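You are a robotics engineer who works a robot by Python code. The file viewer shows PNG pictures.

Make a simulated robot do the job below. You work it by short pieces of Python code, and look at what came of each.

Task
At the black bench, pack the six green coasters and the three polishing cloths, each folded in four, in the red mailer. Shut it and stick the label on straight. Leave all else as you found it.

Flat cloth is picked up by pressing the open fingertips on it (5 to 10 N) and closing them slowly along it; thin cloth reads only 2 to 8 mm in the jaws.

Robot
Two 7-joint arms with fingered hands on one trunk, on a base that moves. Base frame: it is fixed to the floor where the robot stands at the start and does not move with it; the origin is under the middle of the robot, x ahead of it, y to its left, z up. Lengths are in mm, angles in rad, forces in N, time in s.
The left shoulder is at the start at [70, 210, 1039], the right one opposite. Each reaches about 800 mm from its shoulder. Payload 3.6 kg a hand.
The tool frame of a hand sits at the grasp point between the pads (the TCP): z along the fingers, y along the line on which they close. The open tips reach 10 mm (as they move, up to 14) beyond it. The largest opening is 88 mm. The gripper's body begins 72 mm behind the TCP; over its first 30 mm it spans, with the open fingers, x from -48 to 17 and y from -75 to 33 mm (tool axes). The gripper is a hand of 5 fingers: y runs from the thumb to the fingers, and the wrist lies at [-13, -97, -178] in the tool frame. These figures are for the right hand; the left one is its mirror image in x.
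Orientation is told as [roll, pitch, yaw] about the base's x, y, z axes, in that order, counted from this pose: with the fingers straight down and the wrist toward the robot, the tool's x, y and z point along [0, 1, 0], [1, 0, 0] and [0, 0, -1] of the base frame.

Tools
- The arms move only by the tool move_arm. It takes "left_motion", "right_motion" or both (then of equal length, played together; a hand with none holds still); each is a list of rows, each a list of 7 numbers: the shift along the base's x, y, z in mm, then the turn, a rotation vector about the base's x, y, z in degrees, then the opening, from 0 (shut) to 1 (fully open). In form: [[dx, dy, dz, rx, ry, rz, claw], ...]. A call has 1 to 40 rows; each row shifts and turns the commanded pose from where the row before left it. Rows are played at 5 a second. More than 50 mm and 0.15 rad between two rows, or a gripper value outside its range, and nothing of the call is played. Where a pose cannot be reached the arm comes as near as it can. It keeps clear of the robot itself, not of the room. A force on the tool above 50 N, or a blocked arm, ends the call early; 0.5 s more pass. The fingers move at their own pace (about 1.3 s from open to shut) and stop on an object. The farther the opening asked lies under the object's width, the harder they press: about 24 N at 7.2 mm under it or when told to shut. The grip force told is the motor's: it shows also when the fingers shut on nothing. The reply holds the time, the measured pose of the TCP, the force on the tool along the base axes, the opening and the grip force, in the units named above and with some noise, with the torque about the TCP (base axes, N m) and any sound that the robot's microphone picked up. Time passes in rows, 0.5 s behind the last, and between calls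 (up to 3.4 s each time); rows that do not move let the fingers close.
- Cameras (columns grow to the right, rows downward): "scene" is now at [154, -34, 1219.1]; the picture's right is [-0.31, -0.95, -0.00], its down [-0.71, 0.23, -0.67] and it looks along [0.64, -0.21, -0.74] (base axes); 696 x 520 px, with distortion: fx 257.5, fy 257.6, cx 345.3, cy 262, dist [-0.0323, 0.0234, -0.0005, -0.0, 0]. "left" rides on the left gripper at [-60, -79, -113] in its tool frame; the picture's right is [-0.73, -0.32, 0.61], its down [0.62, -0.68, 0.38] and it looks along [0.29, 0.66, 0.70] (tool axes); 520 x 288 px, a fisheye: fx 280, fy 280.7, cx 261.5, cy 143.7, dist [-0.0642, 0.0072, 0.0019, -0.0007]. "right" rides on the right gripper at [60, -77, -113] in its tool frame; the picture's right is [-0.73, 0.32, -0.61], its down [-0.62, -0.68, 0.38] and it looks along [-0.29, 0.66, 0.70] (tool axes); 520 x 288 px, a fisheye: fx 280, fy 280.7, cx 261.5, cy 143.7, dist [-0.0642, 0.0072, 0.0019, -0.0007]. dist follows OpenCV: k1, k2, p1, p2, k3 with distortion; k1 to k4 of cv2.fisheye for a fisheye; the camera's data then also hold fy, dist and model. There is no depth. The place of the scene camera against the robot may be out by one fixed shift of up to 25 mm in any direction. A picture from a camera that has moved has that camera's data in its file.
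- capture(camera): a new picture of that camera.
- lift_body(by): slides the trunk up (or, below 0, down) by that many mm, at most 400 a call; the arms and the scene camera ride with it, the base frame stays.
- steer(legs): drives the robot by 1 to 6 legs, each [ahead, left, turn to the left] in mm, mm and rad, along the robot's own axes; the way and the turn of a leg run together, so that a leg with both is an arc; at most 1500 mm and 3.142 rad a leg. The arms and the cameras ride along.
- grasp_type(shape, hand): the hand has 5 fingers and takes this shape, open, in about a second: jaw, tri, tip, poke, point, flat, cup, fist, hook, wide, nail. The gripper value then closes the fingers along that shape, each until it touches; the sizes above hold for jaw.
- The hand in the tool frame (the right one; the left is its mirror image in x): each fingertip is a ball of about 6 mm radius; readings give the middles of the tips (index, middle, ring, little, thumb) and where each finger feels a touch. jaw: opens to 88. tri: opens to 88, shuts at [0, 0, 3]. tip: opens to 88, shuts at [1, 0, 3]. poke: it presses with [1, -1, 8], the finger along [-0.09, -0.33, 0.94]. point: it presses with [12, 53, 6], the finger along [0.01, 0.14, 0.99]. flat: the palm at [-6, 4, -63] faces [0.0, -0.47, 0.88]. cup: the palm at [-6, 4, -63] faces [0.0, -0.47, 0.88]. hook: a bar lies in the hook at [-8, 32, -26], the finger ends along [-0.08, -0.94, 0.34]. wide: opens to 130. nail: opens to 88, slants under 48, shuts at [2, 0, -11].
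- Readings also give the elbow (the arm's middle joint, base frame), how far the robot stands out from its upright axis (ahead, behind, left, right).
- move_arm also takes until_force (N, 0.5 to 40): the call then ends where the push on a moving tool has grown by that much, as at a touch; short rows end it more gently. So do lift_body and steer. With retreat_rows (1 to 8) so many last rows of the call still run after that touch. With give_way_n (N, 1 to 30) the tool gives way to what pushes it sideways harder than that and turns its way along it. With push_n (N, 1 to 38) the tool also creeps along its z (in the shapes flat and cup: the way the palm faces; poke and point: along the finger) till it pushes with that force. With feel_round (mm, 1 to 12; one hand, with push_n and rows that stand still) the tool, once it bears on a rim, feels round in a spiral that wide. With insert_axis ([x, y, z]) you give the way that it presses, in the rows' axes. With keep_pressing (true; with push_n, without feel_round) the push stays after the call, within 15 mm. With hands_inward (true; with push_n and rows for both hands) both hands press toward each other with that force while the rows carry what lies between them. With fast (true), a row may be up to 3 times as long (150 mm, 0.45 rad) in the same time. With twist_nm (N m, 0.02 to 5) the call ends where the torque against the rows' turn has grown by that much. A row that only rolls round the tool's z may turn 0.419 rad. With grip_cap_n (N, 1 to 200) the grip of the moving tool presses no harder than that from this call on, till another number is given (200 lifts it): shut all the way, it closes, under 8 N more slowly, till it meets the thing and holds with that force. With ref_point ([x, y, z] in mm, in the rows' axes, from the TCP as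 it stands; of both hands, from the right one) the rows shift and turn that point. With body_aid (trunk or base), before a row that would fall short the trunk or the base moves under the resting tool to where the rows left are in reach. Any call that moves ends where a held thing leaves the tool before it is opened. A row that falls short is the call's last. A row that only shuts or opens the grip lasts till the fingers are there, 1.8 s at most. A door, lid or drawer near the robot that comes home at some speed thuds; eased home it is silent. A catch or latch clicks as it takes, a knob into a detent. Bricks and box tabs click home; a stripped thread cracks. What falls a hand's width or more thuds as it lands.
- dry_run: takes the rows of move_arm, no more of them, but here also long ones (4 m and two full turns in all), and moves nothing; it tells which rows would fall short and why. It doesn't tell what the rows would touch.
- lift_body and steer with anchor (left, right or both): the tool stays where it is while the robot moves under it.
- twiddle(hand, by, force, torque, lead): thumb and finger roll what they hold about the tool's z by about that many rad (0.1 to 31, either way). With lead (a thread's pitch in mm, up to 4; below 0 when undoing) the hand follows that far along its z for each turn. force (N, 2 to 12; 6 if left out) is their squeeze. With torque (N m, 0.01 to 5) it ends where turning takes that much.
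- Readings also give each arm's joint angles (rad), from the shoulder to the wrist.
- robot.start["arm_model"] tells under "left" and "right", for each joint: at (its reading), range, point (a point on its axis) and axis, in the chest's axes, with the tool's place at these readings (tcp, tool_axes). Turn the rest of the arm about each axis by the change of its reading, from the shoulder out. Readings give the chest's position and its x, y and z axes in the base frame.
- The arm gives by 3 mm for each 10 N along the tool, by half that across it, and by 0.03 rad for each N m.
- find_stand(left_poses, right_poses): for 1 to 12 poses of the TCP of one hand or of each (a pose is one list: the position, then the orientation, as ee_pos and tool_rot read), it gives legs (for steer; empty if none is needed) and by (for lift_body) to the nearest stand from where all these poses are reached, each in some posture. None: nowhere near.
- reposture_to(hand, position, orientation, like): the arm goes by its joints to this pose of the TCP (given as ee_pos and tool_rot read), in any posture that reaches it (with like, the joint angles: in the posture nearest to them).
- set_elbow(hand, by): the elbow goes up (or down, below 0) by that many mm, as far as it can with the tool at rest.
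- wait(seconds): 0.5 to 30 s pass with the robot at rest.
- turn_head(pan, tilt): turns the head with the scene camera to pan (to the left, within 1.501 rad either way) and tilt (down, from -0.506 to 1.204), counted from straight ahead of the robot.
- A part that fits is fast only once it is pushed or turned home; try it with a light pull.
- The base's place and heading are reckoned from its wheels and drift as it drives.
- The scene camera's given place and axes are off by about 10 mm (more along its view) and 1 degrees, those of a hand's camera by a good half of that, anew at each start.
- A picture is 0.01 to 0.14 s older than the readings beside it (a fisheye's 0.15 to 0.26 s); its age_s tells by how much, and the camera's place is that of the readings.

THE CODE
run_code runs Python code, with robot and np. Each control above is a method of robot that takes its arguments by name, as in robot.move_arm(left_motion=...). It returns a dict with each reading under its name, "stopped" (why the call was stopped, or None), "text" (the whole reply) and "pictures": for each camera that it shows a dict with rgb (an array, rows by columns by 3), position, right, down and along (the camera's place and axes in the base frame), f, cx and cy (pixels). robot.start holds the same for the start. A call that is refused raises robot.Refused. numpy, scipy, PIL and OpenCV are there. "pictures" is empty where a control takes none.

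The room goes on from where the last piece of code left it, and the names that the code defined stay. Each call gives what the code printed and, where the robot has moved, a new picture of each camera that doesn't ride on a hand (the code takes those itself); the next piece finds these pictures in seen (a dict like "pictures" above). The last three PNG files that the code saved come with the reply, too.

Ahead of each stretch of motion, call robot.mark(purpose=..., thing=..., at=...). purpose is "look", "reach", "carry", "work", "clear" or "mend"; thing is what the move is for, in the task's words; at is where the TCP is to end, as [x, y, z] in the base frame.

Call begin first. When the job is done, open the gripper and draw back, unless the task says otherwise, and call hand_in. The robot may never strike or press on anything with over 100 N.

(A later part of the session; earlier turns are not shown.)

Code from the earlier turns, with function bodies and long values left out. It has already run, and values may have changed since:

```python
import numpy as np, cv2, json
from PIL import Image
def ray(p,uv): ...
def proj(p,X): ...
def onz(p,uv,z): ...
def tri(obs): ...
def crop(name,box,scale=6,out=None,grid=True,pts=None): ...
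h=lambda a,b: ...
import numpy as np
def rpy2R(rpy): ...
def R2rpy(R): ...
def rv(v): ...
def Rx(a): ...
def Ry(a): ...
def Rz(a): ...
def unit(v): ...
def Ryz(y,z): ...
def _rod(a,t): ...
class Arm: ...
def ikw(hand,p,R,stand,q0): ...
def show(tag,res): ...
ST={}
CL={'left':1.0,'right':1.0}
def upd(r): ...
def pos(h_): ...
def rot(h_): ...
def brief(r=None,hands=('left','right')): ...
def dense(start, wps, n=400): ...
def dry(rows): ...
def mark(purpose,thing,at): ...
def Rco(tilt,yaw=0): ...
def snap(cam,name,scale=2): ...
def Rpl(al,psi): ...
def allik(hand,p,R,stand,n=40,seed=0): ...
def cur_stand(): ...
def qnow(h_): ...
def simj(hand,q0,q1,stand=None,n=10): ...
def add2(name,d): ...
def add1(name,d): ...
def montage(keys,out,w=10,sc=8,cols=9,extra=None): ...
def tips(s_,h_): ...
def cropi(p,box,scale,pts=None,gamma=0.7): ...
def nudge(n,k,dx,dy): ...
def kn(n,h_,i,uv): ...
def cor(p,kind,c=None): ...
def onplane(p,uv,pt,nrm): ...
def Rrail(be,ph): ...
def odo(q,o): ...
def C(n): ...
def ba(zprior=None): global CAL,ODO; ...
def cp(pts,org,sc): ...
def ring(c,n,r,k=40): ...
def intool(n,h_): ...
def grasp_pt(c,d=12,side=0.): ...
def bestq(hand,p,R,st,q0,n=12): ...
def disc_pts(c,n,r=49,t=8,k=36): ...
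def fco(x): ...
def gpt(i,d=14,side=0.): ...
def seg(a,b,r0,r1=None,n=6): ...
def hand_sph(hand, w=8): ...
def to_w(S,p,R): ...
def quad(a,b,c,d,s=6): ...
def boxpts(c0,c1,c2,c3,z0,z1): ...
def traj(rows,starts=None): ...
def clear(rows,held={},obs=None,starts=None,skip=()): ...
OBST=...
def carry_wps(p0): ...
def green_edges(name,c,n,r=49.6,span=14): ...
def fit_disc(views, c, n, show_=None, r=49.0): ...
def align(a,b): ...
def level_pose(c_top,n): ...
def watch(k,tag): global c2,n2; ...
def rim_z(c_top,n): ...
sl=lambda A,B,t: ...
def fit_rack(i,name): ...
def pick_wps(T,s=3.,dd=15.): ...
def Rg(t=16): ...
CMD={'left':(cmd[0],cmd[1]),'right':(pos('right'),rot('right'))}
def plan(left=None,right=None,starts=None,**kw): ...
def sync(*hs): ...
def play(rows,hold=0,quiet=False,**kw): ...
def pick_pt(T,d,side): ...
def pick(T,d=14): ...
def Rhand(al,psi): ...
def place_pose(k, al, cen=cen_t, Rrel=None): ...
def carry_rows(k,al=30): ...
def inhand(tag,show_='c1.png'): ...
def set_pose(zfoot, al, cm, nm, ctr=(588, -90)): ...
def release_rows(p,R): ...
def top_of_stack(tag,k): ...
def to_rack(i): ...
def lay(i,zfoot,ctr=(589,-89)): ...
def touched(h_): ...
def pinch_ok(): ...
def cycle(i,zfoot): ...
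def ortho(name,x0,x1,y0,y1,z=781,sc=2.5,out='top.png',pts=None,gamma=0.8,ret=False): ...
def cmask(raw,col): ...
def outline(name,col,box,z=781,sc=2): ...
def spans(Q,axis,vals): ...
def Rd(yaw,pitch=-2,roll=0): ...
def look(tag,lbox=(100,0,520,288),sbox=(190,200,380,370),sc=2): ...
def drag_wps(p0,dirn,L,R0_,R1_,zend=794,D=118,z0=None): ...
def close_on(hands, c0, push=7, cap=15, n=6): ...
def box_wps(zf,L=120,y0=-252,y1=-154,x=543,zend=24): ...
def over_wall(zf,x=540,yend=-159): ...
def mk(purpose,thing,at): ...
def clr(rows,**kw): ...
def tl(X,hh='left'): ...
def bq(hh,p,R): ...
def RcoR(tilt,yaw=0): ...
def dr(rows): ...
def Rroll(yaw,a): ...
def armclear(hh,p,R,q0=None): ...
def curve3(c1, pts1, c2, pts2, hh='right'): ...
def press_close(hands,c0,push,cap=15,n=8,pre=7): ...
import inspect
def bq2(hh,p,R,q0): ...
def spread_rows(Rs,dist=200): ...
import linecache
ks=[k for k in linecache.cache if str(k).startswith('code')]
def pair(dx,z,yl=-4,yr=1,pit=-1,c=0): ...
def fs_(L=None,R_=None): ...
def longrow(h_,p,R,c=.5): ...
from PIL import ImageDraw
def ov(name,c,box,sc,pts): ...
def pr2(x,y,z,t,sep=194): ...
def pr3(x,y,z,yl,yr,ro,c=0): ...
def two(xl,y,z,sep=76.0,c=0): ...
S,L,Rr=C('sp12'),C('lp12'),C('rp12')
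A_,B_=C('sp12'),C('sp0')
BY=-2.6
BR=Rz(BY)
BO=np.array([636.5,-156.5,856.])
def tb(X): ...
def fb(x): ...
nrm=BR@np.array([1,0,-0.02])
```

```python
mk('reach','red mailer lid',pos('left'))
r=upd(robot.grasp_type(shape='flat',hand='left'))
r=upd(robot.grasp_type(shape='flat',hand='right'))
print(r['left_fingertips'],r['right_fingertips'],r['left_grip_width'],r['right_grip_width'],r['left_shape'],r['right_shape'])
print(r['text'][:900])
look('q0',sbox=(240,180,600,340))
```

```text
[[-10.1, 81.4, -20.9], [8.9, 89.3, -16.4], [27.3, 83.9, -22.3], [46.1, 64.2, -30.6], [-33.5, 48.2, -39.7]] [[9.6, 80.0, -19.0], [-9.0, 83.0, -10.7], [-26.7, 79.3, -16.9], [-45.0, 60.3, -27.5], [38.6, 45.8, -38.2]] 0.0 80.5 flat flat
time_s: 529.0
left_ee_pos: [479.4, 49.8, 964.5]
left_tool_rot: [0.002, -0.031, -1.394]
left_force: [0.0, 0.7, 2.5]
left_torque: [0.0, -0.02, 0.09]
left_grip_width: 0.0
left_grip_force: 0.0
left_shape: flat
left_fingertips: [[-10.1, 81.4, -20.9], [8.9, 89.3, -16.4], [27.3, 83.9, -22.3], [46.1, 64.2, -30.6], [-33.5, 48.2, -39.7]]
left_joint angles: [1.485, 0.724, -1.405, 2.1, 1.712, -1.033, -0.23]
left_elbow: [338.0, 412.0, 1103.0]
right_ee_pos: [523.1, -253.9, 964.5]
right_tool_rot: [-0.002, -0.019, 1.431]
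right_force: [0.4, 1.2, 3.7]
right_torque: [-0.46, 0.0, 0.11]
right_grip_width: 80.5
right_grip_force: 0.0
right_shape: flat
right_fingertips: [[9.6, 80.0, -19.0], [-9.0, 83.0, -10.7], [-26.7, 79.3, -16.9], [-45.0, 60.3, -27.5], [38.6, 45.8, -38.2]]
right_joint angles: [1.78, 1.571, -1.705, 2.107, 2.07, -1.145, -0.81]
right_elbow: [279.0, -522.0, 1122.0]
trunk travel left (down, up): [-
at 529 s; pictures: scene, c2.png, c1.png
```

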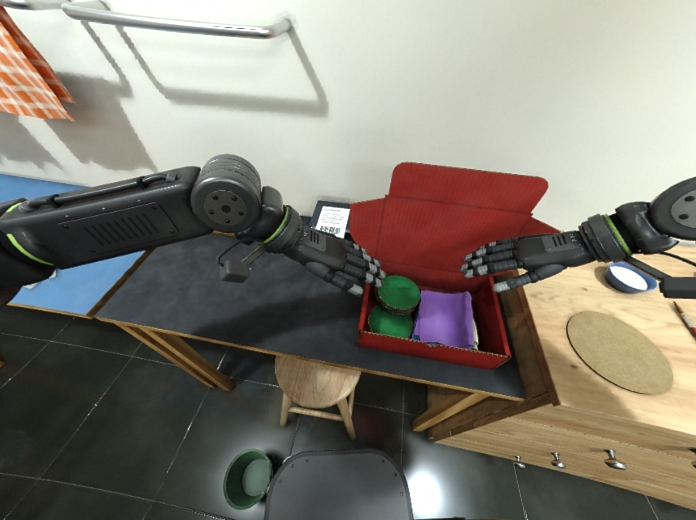

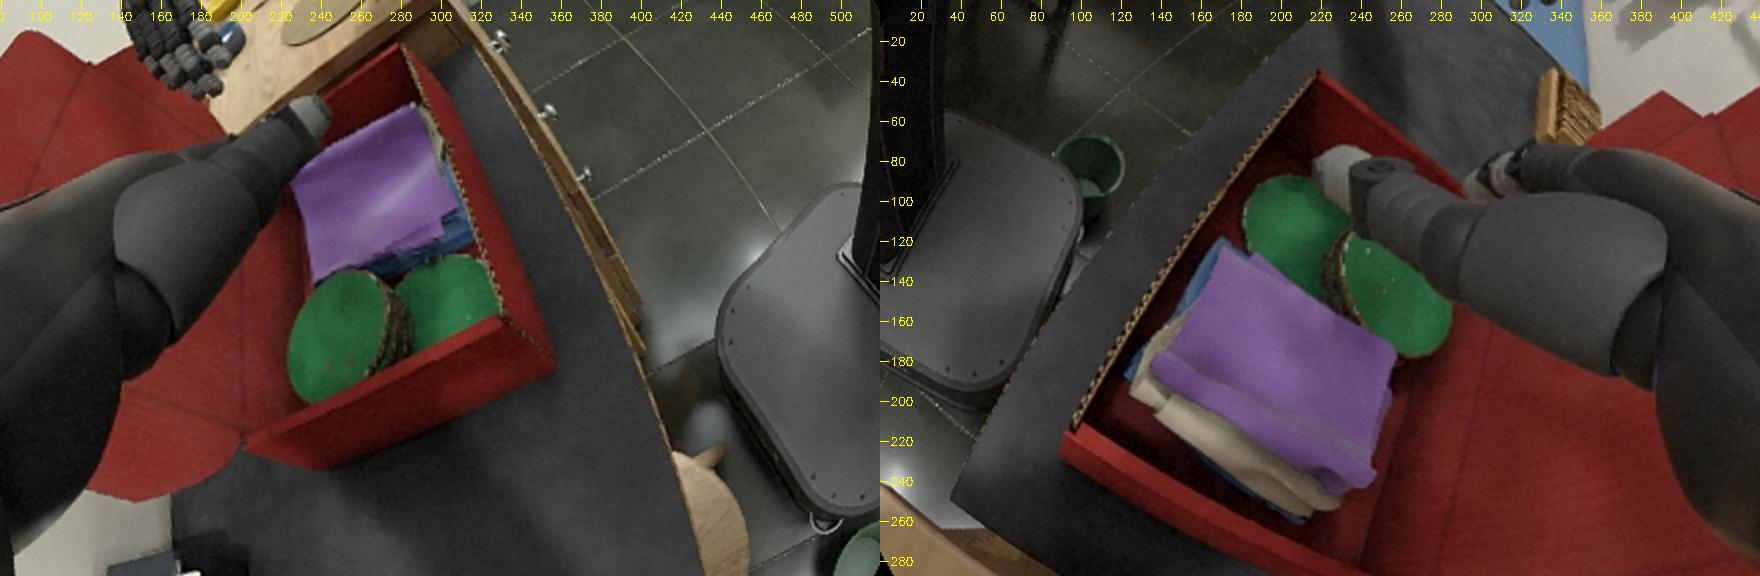

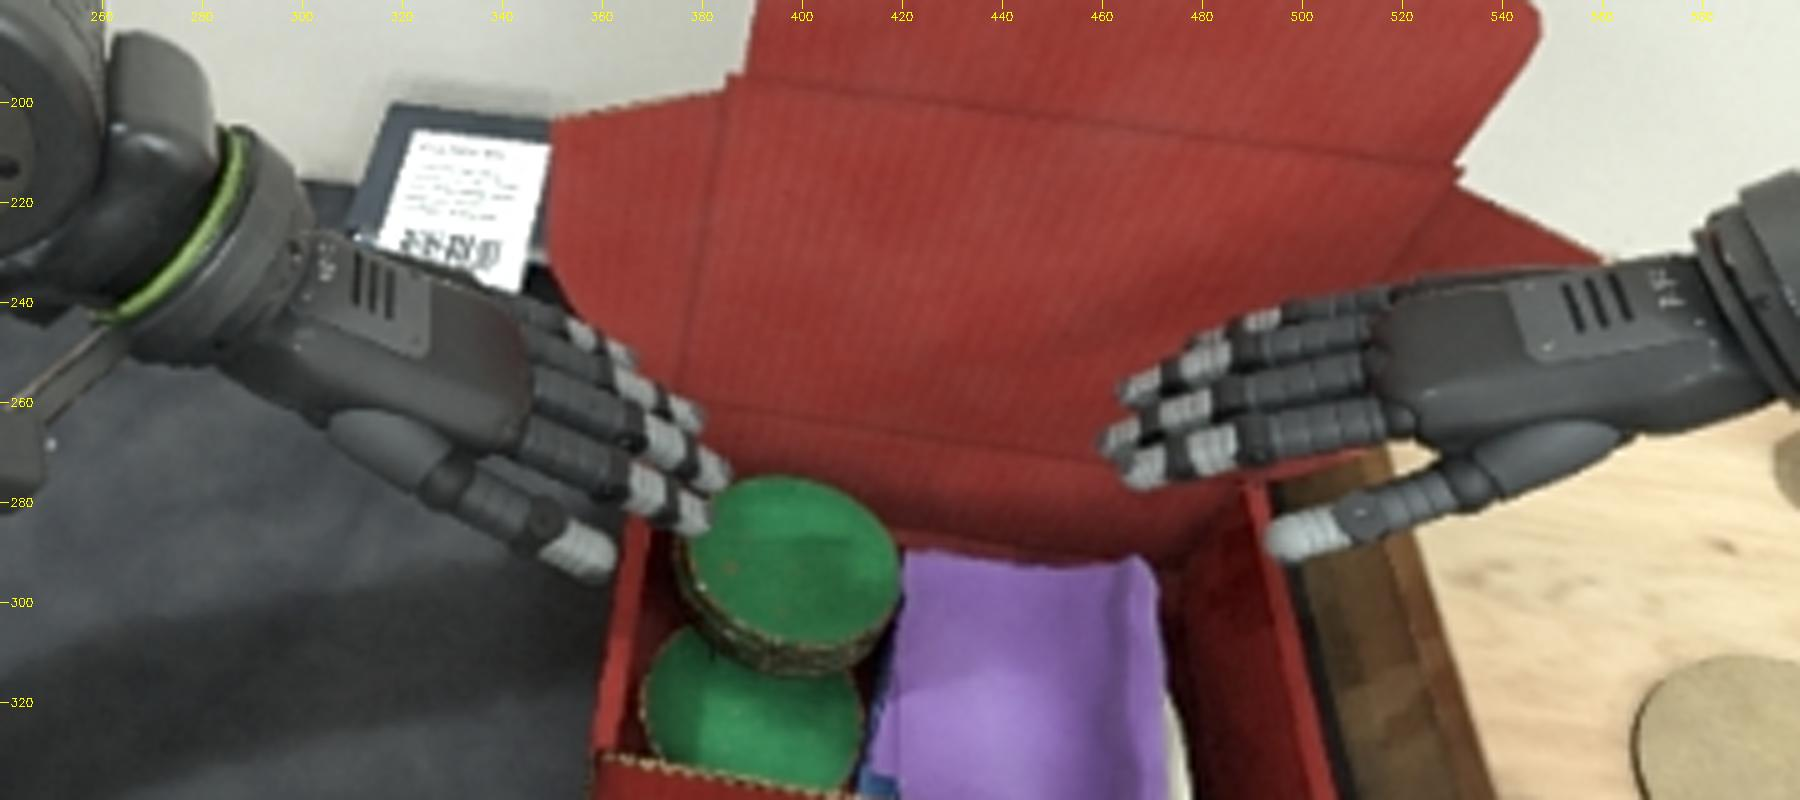

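```python
CL['left']=CL['right']=1.0;sync()
FN=np.array([0,-.471,.882]);FF=np.array([0,.882,.471])
FT=np.array([[10.1,81.4,-20.9],[-8.9,89.3,-16.4],[-27.3,83.9,-22.3],[-46.1,64.2,-30.6],[33.5,48.2,-39.7]])  # right hand
def flat_sph(hand):
    S=[]
    for t,xk in zip(FT[:4],(9,-8,-24,-39)):
        k=np.array([xk,0,0])+FF*(-14)+FN*(-67);S+=[seg(t,k,6.2,9,n=14)]
        S+=[seg(k,[xk*.6-6,-32,-98],11,18,n=5)]
    S+=[seg(FT[4],np.array([22,0,0])+FF*(-75)+FN*(-66),6.5,13,n=12)]
    S+=[seg([-13,-50,-115],[-13,-97,-178],36,46,n=4),seg([20,-62,-130],[60,-77,-113],8,8,n=4),np.array([[64,-84,-122,20.]])]
    S=np.vstack(S)
    return S*np.array([-1,1,1,1]) if hand=='left' else S
_hs=hand_sph
def hand_sph(hand,w=8): return flat_sph(hand) if ST[hand+'_shape']=='flat' else _hs(hand,w)
def Rfn(f,n):
    f=np.array(f,float);n=np.array(n,float);y=.882*f-.471*n;z=.471*f+.882*n
    return BR@np.c_[np.cross(y,z),y,z]
def ftip(hand,i): return FT[i]*([-1,1,1] if hand=='left' else [1,1,1])
def Rflap(al,psi):
    a,p=np.radians([al,psi]);h=np.array([np.cos(a),0,-np.sin(a)]);n=np.array([-np.sin(a),0,-np.cos(a)])
    return Rfn(h*np.cos(p)+np.array([0,1,0])*np.sin(p),n)
def Rwing(hand,be,ga):
    b,g=np.radians([be,ga]);sg=1 if hand=='left' else -1
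    h=np.array([np.cos(b),-sg*np.sin(b),0]);n=np.array([-np.sin(b),-sg*np.cos(b),0])
    return Rfn(h*np.cos(g)-np.array([0,0,1])*np.sin(g),n)
def at_tip(hand,i,xb,R): return fb(xb)-R@ftip(hand,i)
st=cur_stand()
for al,psi in[(18,-15),(18,-25),(18,-35),(28,-25)]:
    R=Rflap(al,psi)
    print(al,psi,[bq('left',at_tip('left',1,x,R),R) for x in[(20,20,243),(-44,20,185),(-25,20,137)]])
for h_,sg in(('left',1),('right',-1)):
    for be,ga in[(13,20),(13,35),(20,35),(13,50)]:
        R=Rwing(h_,be,ga)
        print(h_,be,ga,[bq(h_,at_tip(h_,0,x,R),R) for x in[(22,sg*192,128),(-48,sg*136,128),(-135,sg*134,45)]])
```

```text
18 -15 [(0.37, [2.1, 0.03, -1.75, 1.74, 1.24, -1.05, 1.5]), (0.18, [1.96, 0.04, -1.71, 2.01, 1.01, -1.24, 1.74]), (0.16, [1.78, 0.04, -1.75, 1.96, 0.84, -1.25, 1.71])]
18 -25 [(0.55, [2.07, 0.14, -1.77, 1.79, 1.25, -0.86, 1.34]), (0.35, [1.9, 0.18, -1.71, 2.07, 0.96, -1.06, 1.59]), (0.34, [1.73, 0.17, -1.73, 2.01, 0.8, -1.07, 1.55])]
18 -35 [(0.64, [2.01, 0.24, -1.76, 1.78, 1.34, -0.7, 1.09]), (0.44, [1.86, 0.29, -1.72, 2.07, 0.97, -0.85, 1.4]), (0.51, [1.69, 0.28, -1.74, 2.01, 0.83, -0.85, 1.36])]
28 -25 [(0.52, [2.1, 0.12, -1.74, 1.65, 1.6, -0.89, 1.12]), (0.5, [2.04, 0.17, -1.76, 1.96, 1.31, -0.91, 1.47]), (0.5, [1.89, 0.15, -1.8, 1.92, 1.15, -0.91, 1.48])]
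left 13 20 [(0.42, [0.88, 0.62, -1.05, 2.09, 0.61, -0.72, 2.23]), (0.2, [0.4, 0.23, -0.73, 2.31, 0.4, -1.13, 1.9]), (0.07, [-0.08, 0.32, -0.75, 2.45, 0.2, -0.9, 1.73])]
left 13 35 [(0.48, [1.27, 0.65, -1.3, 2.03, 0.95, -0.81, 2.38]), (0.25, [1.31, 0.56, -1.39, 2.26, 0.69, -0.99, 2.74]), (0.03, [0.65, 0.56, -1.21, 2.48, 0.3, -1.17, 2.51])]
left 20 35 [(0.54, [1.29, 0.69, -1.31, 1.98, 1.19, -0.72, 2.11]), (0.28, [1.27, 0.62, -1.34, 2.23, 0.86, -0.87, 2.5]), (0.04, [0.34, 0.46, -0.86, 2.47, 0.53, -1.21, 2.04])]
left 13 50 [(0.64, [1.75, 0.58, -1.71, 1.87, 1.48, -0.71, 2.35]), (0.33, [1.5, 0.51, -1.41, 2.12, 1.14, -1.03, 2.67]), (0.1, [1.01, 0.53, -1.3, 2.42, 0.72, -1.27, 2.72])]
right 13 20 [(0.36, [1.84, 1.97, -2.03, 2.16, 2.23, -0.31, 0.8]), (0.03, [1.36, 2.05, -1.78, 2.48, 2.67, -0.01, 0.36]), None]
right 13 35 [(0.38, [1.43, 1.88, -1.54, 2.13, 2.05, -0.51, 1.27]), (0.04, [1.07, 2.04, -1.31, 2.48, 1.76, -0.26, 1.63]), None]
right 20 35 [(0.48, [1.54, 1.86, -1.63, 2.03, 2.24, -0.65, 1.0]), (0.13, [1.4, 2.02, -1.55, 2.39, 2.05, -0.48, 1.24]), None]
right 13 50 [(0.48, [1.09, 1.79, -1.08, 2.03, 2.04, -0.81, 1.51]), (0.13, [1.16, 1.92, -1.14, 2.38, 1.86, -0.71, 1.81]), None]
at 529 s; pictures: none, as the robot has not moved
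```

```python
st0=cur_stand()
for cz in(1119,1220,1300):
    st=(st0[0],st0[1],st0[2],cz);print('cz',cz)
    R=Rflap(20,-30);print(' flap',[(lambda b:b and b[0])(bq('left',at_tip('left',1,x,R),R)) for x in[(20,20,243),(-44,20,185),(-25,20,137)]])
    for h_,sg in(('left',1),('right',-1)):
        for be,ga in[(15,35),(15,55),(25,35),(25,55),(35,35),(35,55)]:
            R=Rwing(h_,be,ga)
            o=[bq(h_,at_tip(h_,0,x,R),R) for x in[(22,sg*192,128),(-48,sg*136,128),(-135,sg*134,45)]]
            print(' ',h_,be,ga,[b and b[0] for b in o],o[2] and o[2][1])
st=st0
```

```text
cz 1119
 flap [0.6, 0.46, 0.48]
  left 15 35 [0.5, 0.26, 0.03] [0.28, 0.37, -0.86, 2.48, 0.38, -1.29, 2.07]
  left 15 55 [0.72, 0.42, 0.15] [1.24, 0.55, -1.43, 2.37, 0.91, -1.15, 2.78]
  left 25 35 [0.58, 0.31, 0.07] [0.4, 0.54, -0.86, 2.45, 0.68, -1.13, 1.98]
  left 25 55 [0.67, 0.52, 0.19] [1.41, 0.64, -1.58, 2.33, 1.11, -0.91, 2.57]
  left 35 35 [0.7, 0.4, 0.14] [0.56, 0.68, -0.93, 2.37, 0.99, -0.96, 1.82]
  left 35 55 [0.57, 0.6, 0.25] [2.08, 0.48, -2.26, 2.26, 1.44, -0.24, 2.41]
  right 15 35 [0.41, 0.06, None] None
  right 15 55 [0.48, 0.2, None] None
  right 25 35 [0.55, 0.19, 0.04] [1.61, 2.28, -2.06, 2.47, 2.09, -0.53, 0.76]
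  right 25 55 [0.37, 0.3, 0.03] [0.98, 2.11, -1.37, 2.48, 2.12, -0.56, 1.21]
  right 35 35 [0.41, 0.33, 0.16] [1.67, 2.23, -2.04, 2.35, 2.25, -0.75, 0.56]
  right 35 55 [0.24, 0.41, 0.13] [1.9, 2.11, -1.95, 2.38, 1.93, -1.12, 1.23]
cz 1220
 flap [0.59, 0.39, 0.45]
  left 15 35 [0.58, 0.34, 0.24] [0.43, 0.62, -1.26, 2.27, 0.14, -0.83, 2.4]
  left 15 55 [0.7, 0.45, 0.27] [0.77, 0.55, -1.33, 2.25, 0.64, -1.12, 2.52]
  left 25 35 [0.66, 0.4, 0.27] [0.46, 0.69, -1.2, 2.24, 0.49, -0.7, 2.08]
  left 25 55 [0.76, 0.53, 0.3] [1.01, 0.63, -1.53, 2.21, 0.85, -0.9, 2.4]
  left 35 35 [0.78, 0.49, 0.34] [0.38, 0.68, -1.01, 2.17, 0.94, -0.73, 1.57]
  left 35 55 [0.69, 0.61, 0.36] [1.2, 0.66, -1.68, 2.15, 1.12, -0.72, 2.14]
  right 15 35 [0.49, 0.16, 0.09] [1.5, 1.98, -2.47, 2.36, 1.43, 0.11, 1.27]
  right 15 55 [0.57, 0.21, 0.07] [1.26, 1.92, -1.98, 2.44, 1.24, -0.33, 1.88]
  right 25 35 [0.39, 0.29, 0.12] [1.59, 2.04, -2.44, 2.26, 2.67, -0.26, -0.04]
  right 25 55 [0.56, 0.31, 0.16] [1.3, 1.92, -1.97, 2.35, 1.77, -0.43, 1.25]
  right 35 35 [0.28, 0.42, 0.19] [1.56, 1.98, -2.36, 2.15, 2.67, -0.47, -0.07]
  right 35 55 [0.39, 0.42, 0.26] [1.36, 1.9, -1.97, 2.26, 2.01, -0.6, 0.91]
cz 1300
 flap [0.57, 0.41, 0.51]
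  left 15 35 [0.72, 0.5, 0.48] [0.07, 0.49, -0.99, 2.04, 0.23, -0.63, 1.98]
  left 15 55 [0.76, 0.5, 0.44] [0.6, 0.54, -1.35, 2.07, 0.51, -0.94, 2.4]
  left 25 35 [0.81, 0.55, 0.51] [0.3, 0.63, -1.17, 2.01, 0.51, -0.51, 1.87]
  left 25 55 [0.79, 0.62, 0.48] [0.77, 0.6, -1.48, 2.04, 0.74, -0.8, 2.23]
  left 35 35 [0.93, 0.63, 0.57] [0.61, 0.72, -1.45, 1.95, 0.87, -0.34, 1.67]
  left 35 55 [0.76, 0.7, 0.53] [0.78, 0.62, -1.43, 1.98, 1.02, -0.79, 1.86]
  right 15 35 [0.03, 0.03, 0.03] [1.22, 1.53, -2.53, 2.12, 1.58, 0.62, 1.21]
  right 15 55 [0.66, 0.31, 0.21] [0.31, 1.66, -1.35, 2.25, 2.65, 0.14, 0.44]
  right 25 35 [0.03, 0.07, None] None
  right 25 55 [0.6, 0.41, 0.35] [1.14, 1.69, -2.09, 2.17, 1.99, -0.14, 0.94]
  right 35 35 [0.03, 0.09, 0.03] [-1.1, 1.23, 0.18, 1.93, 2.83, -0.47, -0.36]
  right 35 55 [0.5, 0.51, 0.43] [1.07, 1.68, -1.98, 2.08, 2.32, -0.33, 0.51]
at 529 s; pictures: none, as the robot has not moved
```

```python
mk('reach','red mailer lid',pos('left')+[0,0,160])
r=upd(robot.lift_body(by=160));brief(r,['left','right']);sync();st=cur_stand()
RF=Rflap(20,-30);CQ=np.array([5.,178.]);LF=66.
a=np.radians(25);tt=np.array([np.cos(a),-np.sin(a)]);mm=np.array([-np.sin(a),-np.cos(a)])
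def flap_tip(phi,off=0,d=18):
    p=np.radians(phi);e=np.array([-np.sin(p),np.cos(p)]);N=np.array([np.cos(p),np.sin(p)])
    if phi<=65: q=CQ+LF*e+d*tt-(7.5+off)*mm
    else: q=CQ+(LF-d-6.2*np.radians(phi-65))*e+(7.7+off)*N
    return np.array([q[0],10,q[1]])
def fpose(phi,off=0): return (at_tip('left',1,flap_tip(phi,off),RF),RF,1)
RWr=Rwing('right',25,50);RWl=Rwing('left',25,50)
sbR=at_tip('right',0,(12,-222,125),RWr)
Rl,Rr_=CMD['left'][1],CMD['right'][1]
Lw=[(fpose(0,45)[0]+[-45,25,0],sl(Rl,RF,.7),1),(fpose(0,25)[0]+[-6,0,0],RF,1),fpose(0,8)]
Rw=[(np.array([535,-330,1095.]),sl(Rr_,RWr,.45),1),(sbR+[-25,-15,25],sl(Rr_,RWr,.85),1),(sbR,RWr,1)]
rows=plan(left=Lw,right=Rw,step=[32,25,12],rstep=8)
print(Lw[-1][0],sbR)
ok=dr(rows);clr(rows)
snap('scene','sq1',0)
```

```text
t 531.5 stopped: None
  left [480.4, 50.2, 1123.8] [0.002, -0.031, -1.394] F [0.1, 1.4, 2.3] w 0.0 gf 0.0 q [1.49, 0.73, -1.42, 2.1, 1.72, -1.03, -0.23] elb [338.0, 412.0, 1265.0]
  right [523.7, -254.2, 1123.4] [-0.002, -0.019, 1.431] F [0.4, 0.7, 3.5] w 0.0 gf 0.0 q [1.77, 1.57, -1.7, 2.11, 2.07, -1.14, -0.81] elb [279.0, -522.0, 1281.0]
[ 584.81 -116.3  1075.89] [ 572.81 -344.45 1021.97]
20 every row is in reach
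   near ('left', 'lid') 1 mm at row 20 [644.0, -156.0, 1115.0]
   near ('right', 'lid') 8 mm at row 8 [620.0, -295.0, 1102.0]
{'l:lid': (1, 20), 'r:lid': (8, 8)}
at 531 s; pictures: scene
```

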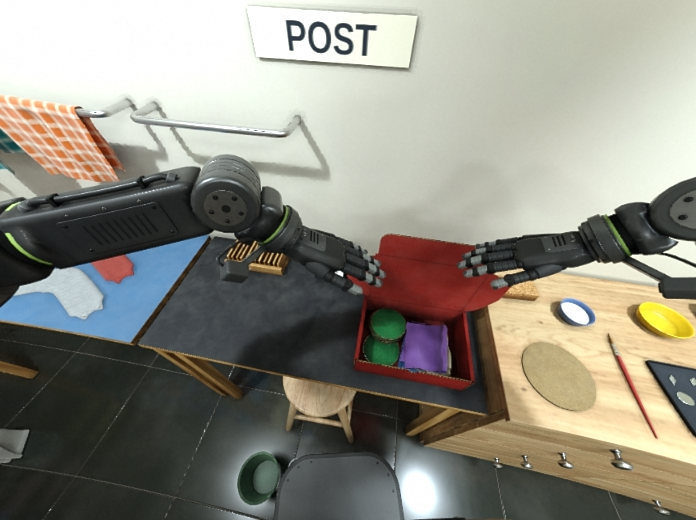

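```python
WP=np.array([(0,0),(12,5),(21,9),(33,22),(46,40),(53,56),(61,73),(63,90),(63,148),(0,172)],float) # (w,s)
def lid_pts(th=91,pl_=0,pr_=0,pf=0):
    t=np.radians(th);es=np.array([-np.cos(t),0,np.sin(t)]);en=np.array([-np.sin(t),0,-np.cos(t)]);ev=np.array([0,1.,0]) # en: inner normal
    P_=[quad(-128*ev,128*ev,128*ev+178*es,-128*ev+178*es,5)]
    f=np.radians(pf);ef=np.cos(f)*es+np.sin(f)*en
    P_+=[quad(178*es-122*ev,178*es+122*ev,178*es+122*ev+66*ef,178*es-122*ev+66*ef,4)]
    from matplotlib.path import Path as _P
    return P_,es,en
def lid_pts(th=91,pl_=0,pr_=0,pf=0):
    t=np.radians(th);es=np.array([-np.cos(t),0,np.sin(t)]);en=np.array([-np.sin(t),0,-np.cos(t)]);ev=np.array([0,1.,0])
    P_=[quad(-128*ev,128*ev,128*ev+178*es,-128*ev+178*es,5)]
    f=np.radians(pf);ef=np.cos(f)*es+np.sin(f)*en
    P_+=[quad(178*es-122*ev,178*es+122*ev,178*es+122*ev+66*ef,178*es-122*ev+66*ef,4)]
    g=np.array([(w,s) for w in np.arange(0,64,3.) for s in np.arange(0,173,4.) if cv2.pointPolygonTest(WP.astype(np.float32),(float(w),float(s)),False)>=0])
    for sg,ph in((1,pl_),(-1,pr_)):
        p=np.radians(ph);ew=sg*np.cos(p)*ev+np.sin(p)*en
        P_+=[sg*128*ev+g[:,:1]*ew+g[:,1:]*es]
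    return (np.vstack(P_)-1.5*en)@BR.T+BO
from scipy.spatial import cKDTree
OBST['lid']=cKDTree(lid_pts())
print([tb(onplane(C('sp1'),uv,BO,nrm))[1:].round(0).tolist() for uv in[(393,230.5),(440,236),(476,241)]])
Rw=[(np.array([515,-335,1100.]),sl(Rr_,RWr,.35),1),(sbR+[-32,-25,30],sl(Rr_,RWr,.85),1),(sbR,RWr,1)]
rows=plan(left=Lw,right=Rw,step=[32,25,12],rstep=8)
ok=dr(rows);d_=clear(rows)
if ok and min(v[0] for v in d_.values())>5:
    mk('reach','red mailer tuck flap',Lw[-1][0])
    r=play(rows,hold=1)
    snap('left','lq2',0);snap('right','rq2',0);snap('scene','sq2',0)
    Image.fromarray(np.vstack([cropi('lq2',(0,0,520,288),2,None,.8),cropi('rq2',(0,0,520,288),2,None,.8)])).save('c2.png')
    Image.fromarray(cropi('sq2',(320,170,570,400),5,None,.8)).save('c1.png')
```

```text
[[102.0, 244.0], [8.0, 246.0], [-63.0, 246.0]]
21 every row is in reach
   near ('left', 'lid') 8 mm at row 21 [648.0, -159.0, 1113.0]
   near ('right', 'lid') 26 mm at row 21 [638.0, -379.0, 981.0]
t 536.2 stopped: None
  left [583.7, -117.1, 1076.1] [-0.173, -0.189, -0.51] F [-0.1, 0.5, 2.0] w 0.0 gf 0.1 q [1.35, 0.18, -1.5, 1.78, 0.74, -1.03, 1.1] elb [416.0, 267.0, 1214.0]
  right [571.9, -344.4, 1022.8] [1.065, 0.744, -0.297] F [0.6, 0.4, 1.1] w 0.0 gf 0.2 q [1.45, 1.69, -1.9, 1.76, 2.39, -0.7, 0.69] elb [241.0, -530.0, 1271.0]
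  ! left joints allow a turn about the tool's z of: [1.92, -1.571]
  ! right joints allow a turn about the tool's z of: [1.047, -0.349]
at 536 s; pictures: scene, c2.png, c1.png
```

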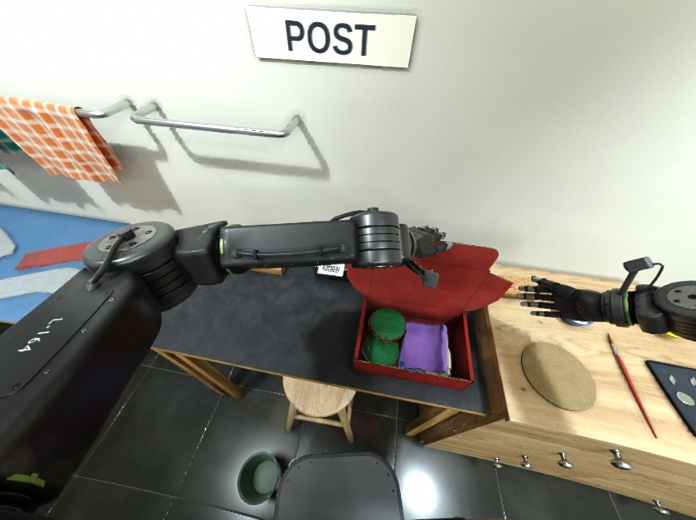

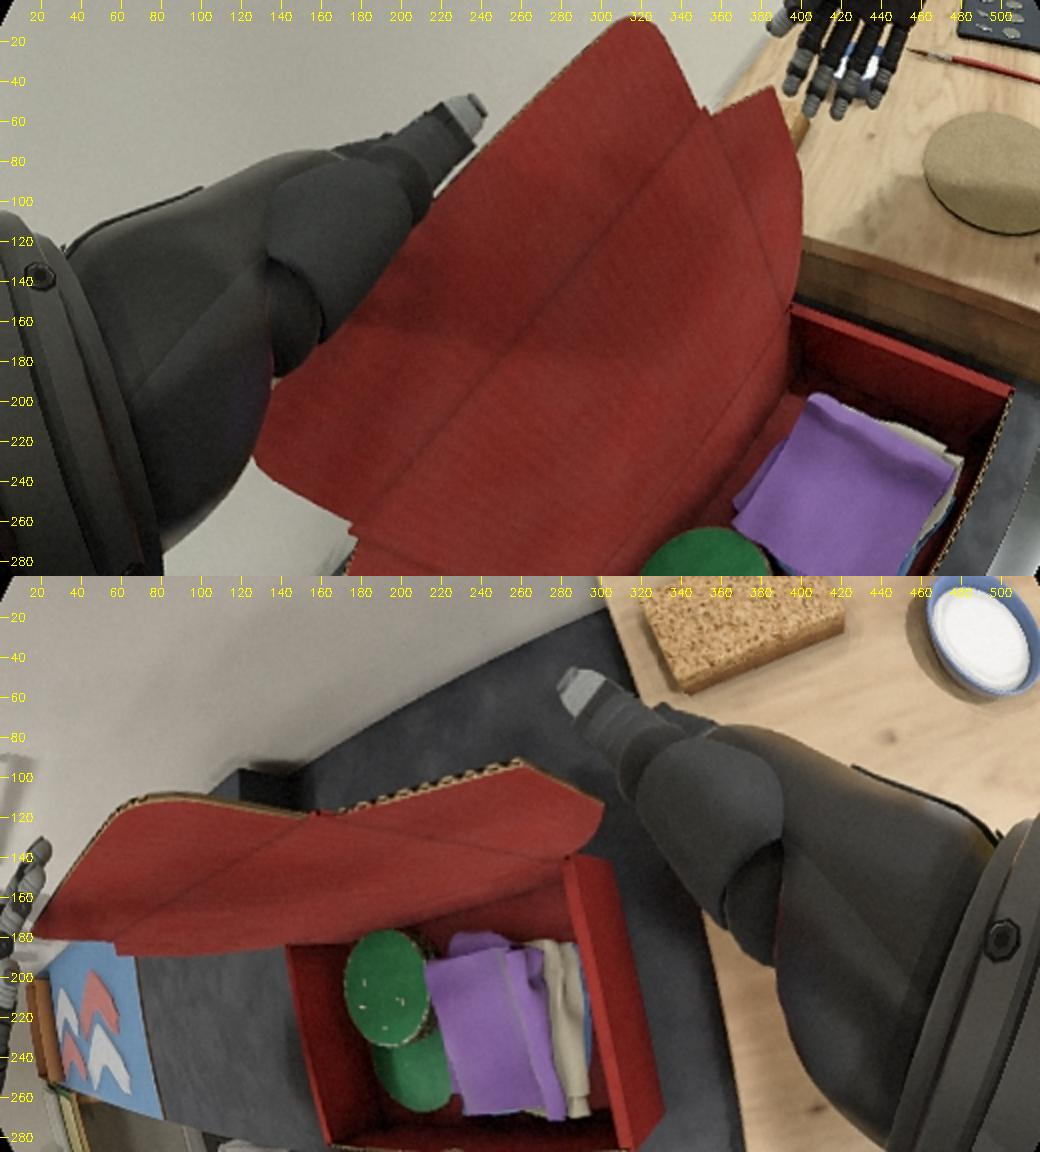

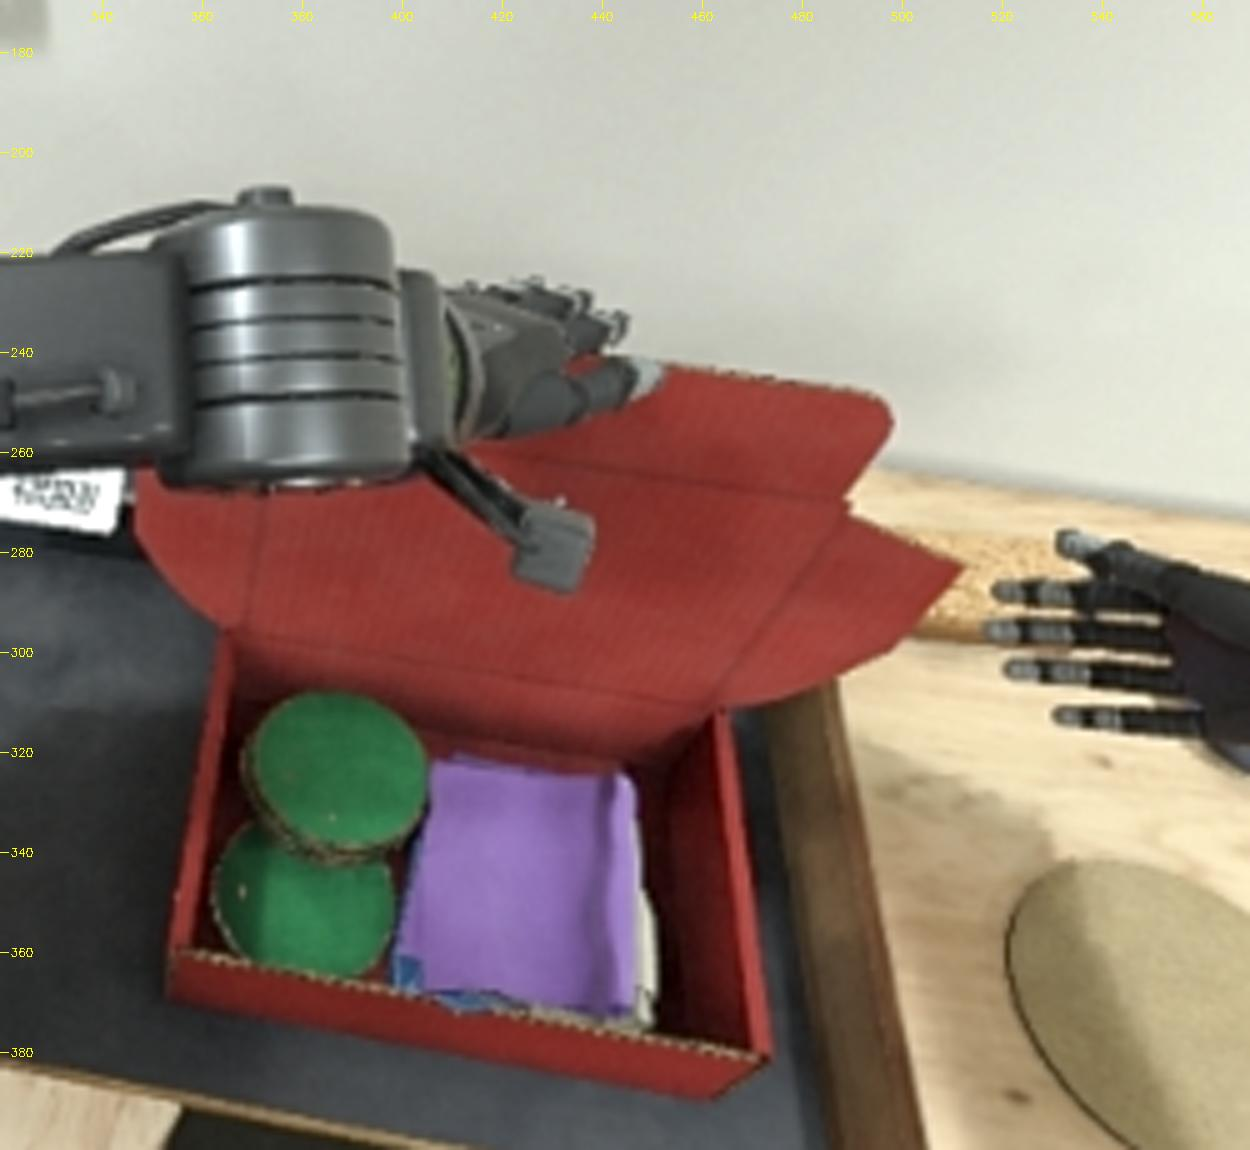

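```python
def lid_lines(th=91,pl_=0,pr_=0,pf=0,dx=0,O=None):
    t=np.radians(th);es=np.array([-np.cos(t),0,np.sin(t)]);en=np.array([-np.sin(t),0,-np.cos(t)]);ev=np.array([0,1.,0])
    f=np.radians(pf);ef=np.cos(f)*es+np.sin(f)*en
    Ls=[[-128*ev,128*ev,128*ev+178*es,-128*ev+178*es,-128*ev]]
    Ls+=[[178*es+v*ev+r_*ef for v,r_ in[(-122,0),(-122,48),(-117,61),(-104,66),(104,66),(117,61),(122,48),(122,0)]]]
    for sg,ph in((1,pl_),(-1,pr_)):
        p=np.radians(ph);ew=sg*np.cos(p)*ev+np.sin(p)*en
        Ls+=[[sg*128*ev+w*ew+s*es for w,s in WP]]
    Ls+=[[np.array(p,float) for p in[(0,131.5,-1),(-177.5,131.5,-1),(-177.5,-131.5,-1),(0,-131.5,-1)]]]
    return [np.array(l)@BR.T+BO for l in Ls]
def ovl(name,box,sc,Ls,g=.8,col=(0,255,0)):
    c=C(name);im=Image.fromarray(cropi(name,box,sc,None,g));d=ImageDraw.Draw(im)
    for l in Ls:
        for a_,b_ in zip(l[:-1],l[1:]):
            for p in np.linspace(a_,b_,max(2,int(np.linalg.norm(b_-a_)/8))):
                u=np.ravel(proj(c,p));x,y=(u[0]-box[0]+.5*0)*sc,(u[1]-box[1])*sc;d.ellipse([x-1,y-1,x+1,y+1],fill=col)
    return np.array(im)
Ls=lid_lines()
Image.fromarray(np.vstack([ovl('lq2',(100,0,520,288),3,Ls),ovl('rq2',(0,60,420,288),3,Ls)])).save('c2.png')
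Image.fromarray(ovl('sq2',(330,220,530,400),6,Ls)).save('c1.png')
```

```text
at 536 s; pictures: c2.png, c1.png
```

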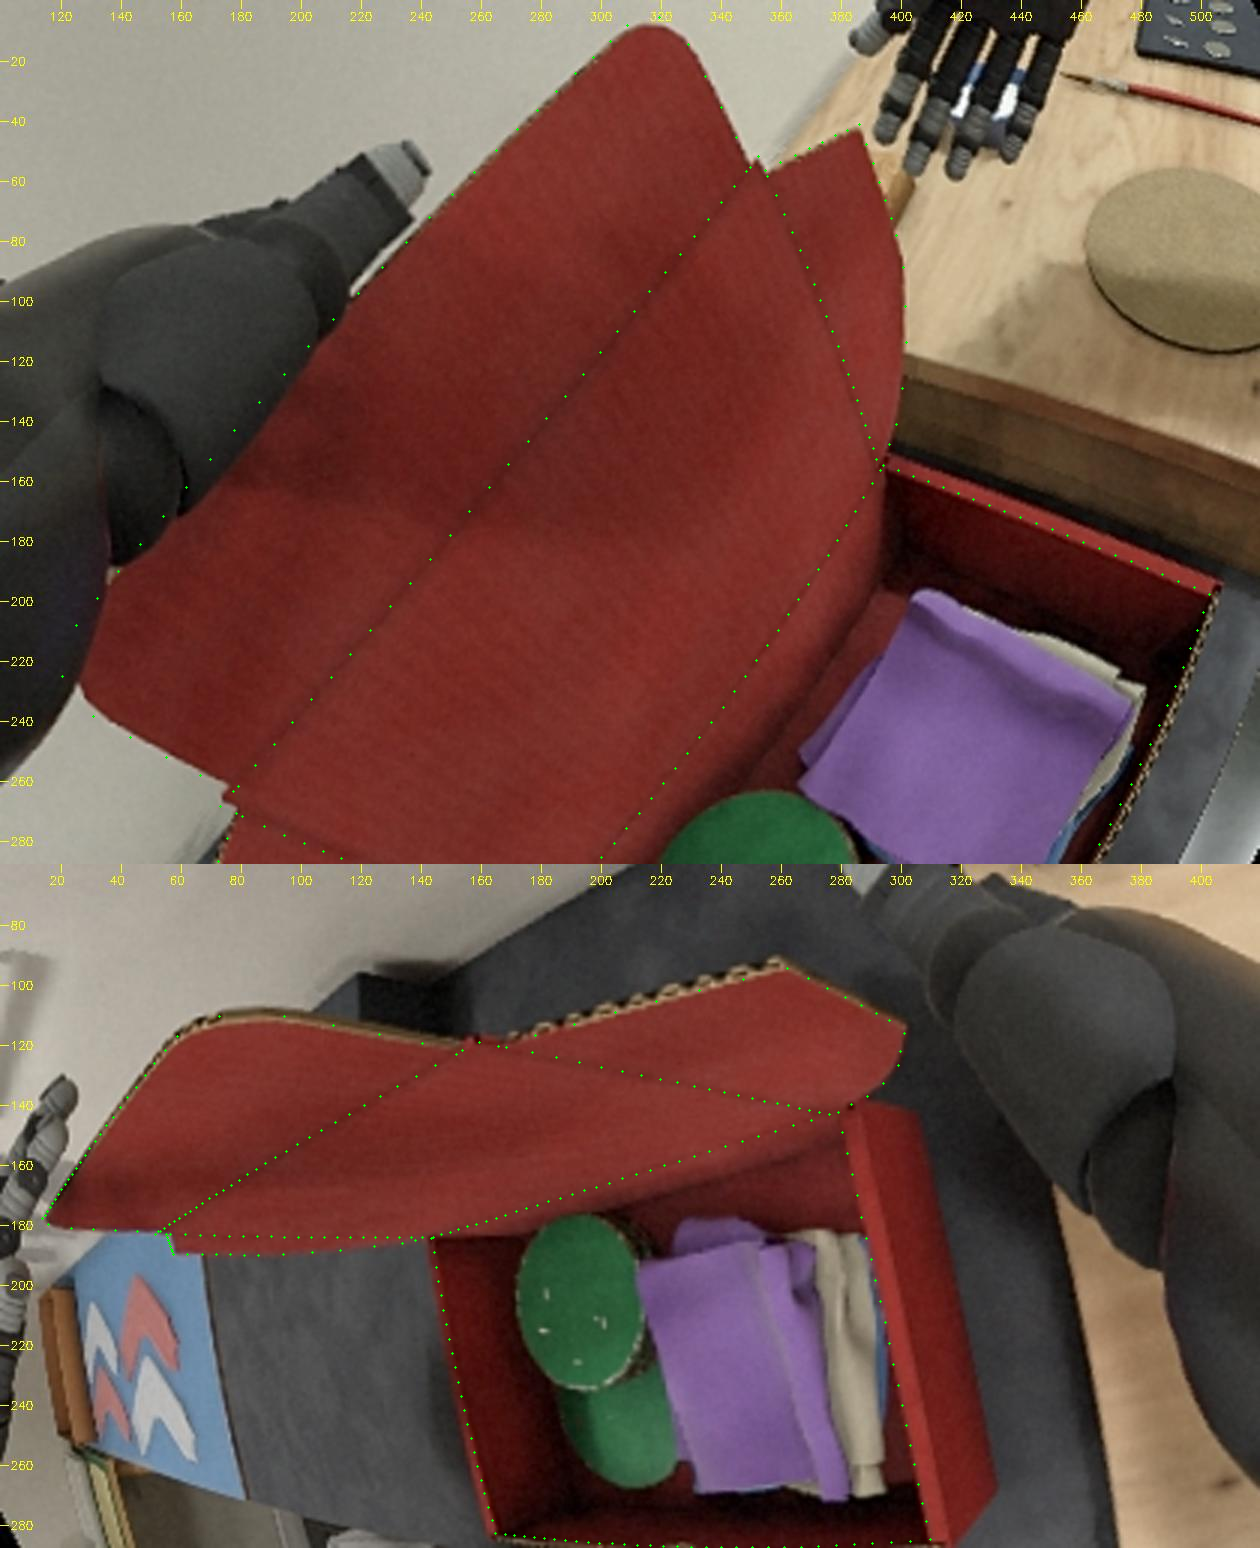

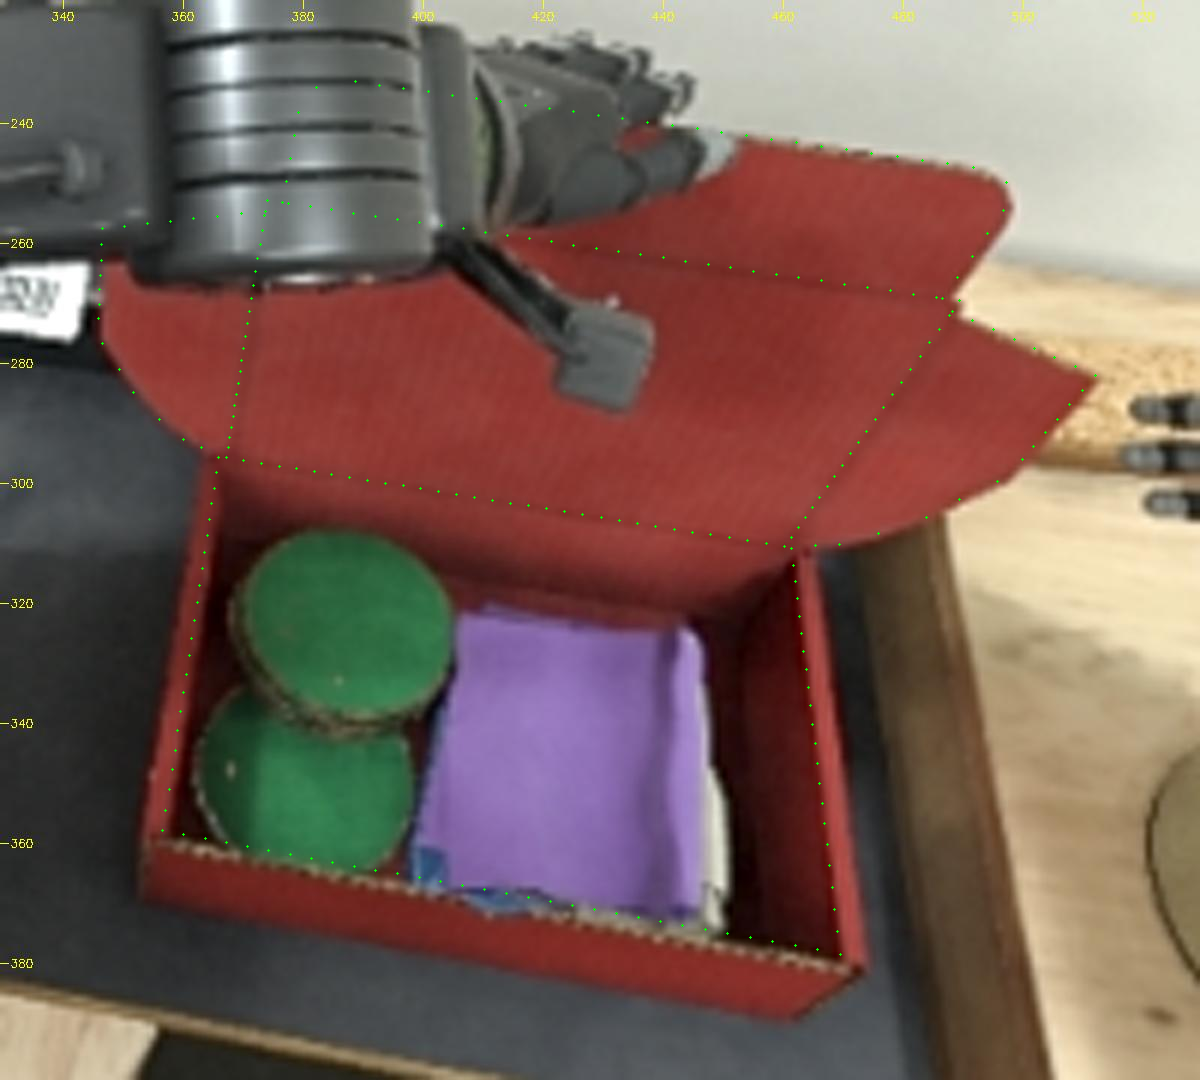

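```python
Lw=[fpose(0,0),fpose(10,-2),fpose(22,-2.5),fpose(35,-2),fpose(50,-1),fpose(65,0)]
rows=plan(left=Lw,step=6)
if dr(rows):
    mk('work','red mailer tuck flap',Lw[-1][0])
    r=play(rows,until_force=18)
    print(r['left_fingertips'],[l for l in r['text'].split('\n') if 'touch' in l or 'sound' in l])
def lk(tag,Ls,sbox=(330,220,530,400)):
    snap('left','l'+tag,0);snap('right','r'+tag,0);snap('scene','s'+tag,0)
    Image.fromarray(np.vstack([ovl('l'+tag,(0,0,520,288),2,Ls),ovl('r'+tag,(0,0,520,288),2,Ls)])).save('c2.png')
    Image.fromarray(ovl('s'+tag,sbox,5,Ls)).save('c1.png')
lk('q3',lid_lines(91,0,0,65))
```

```text
16 every row is in reach
   left is off its command by [-1.18 -0.67  2.57]
t 540.3 stopped: None
  left [520.5, -114.1, 1033.1] [-0.173, -0.196, -0.51] F [0.2, 0.7, 5.1] w 80.5 gf 0.0 q [1.23, 0.22, -1.58, 1.99, 0.52, -1.12, 1.27] elb [402.0, 279.0, 1178.0]
  ! left_touch: [[-10.0, 50.5, -42.8], -, -, [42.6, 24.8, -56.9], -]
  ! left joints allow a turn about the tool's z of: [0.698, -1.745]
[[-9.8, 80.2, -20.1], [9.0, 89.0, -17.3], [27.0, 82.2, -20.6], [46.0, 63.0, -30.5], [-33.5, 48.2, -39.7]] ['left_touch: [[-10.0, 50.5, -42.8], -, -, [42.6, 24.8, -56.9], -]']
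at 540 s; pictures: scene, c2.png, c1.png
```

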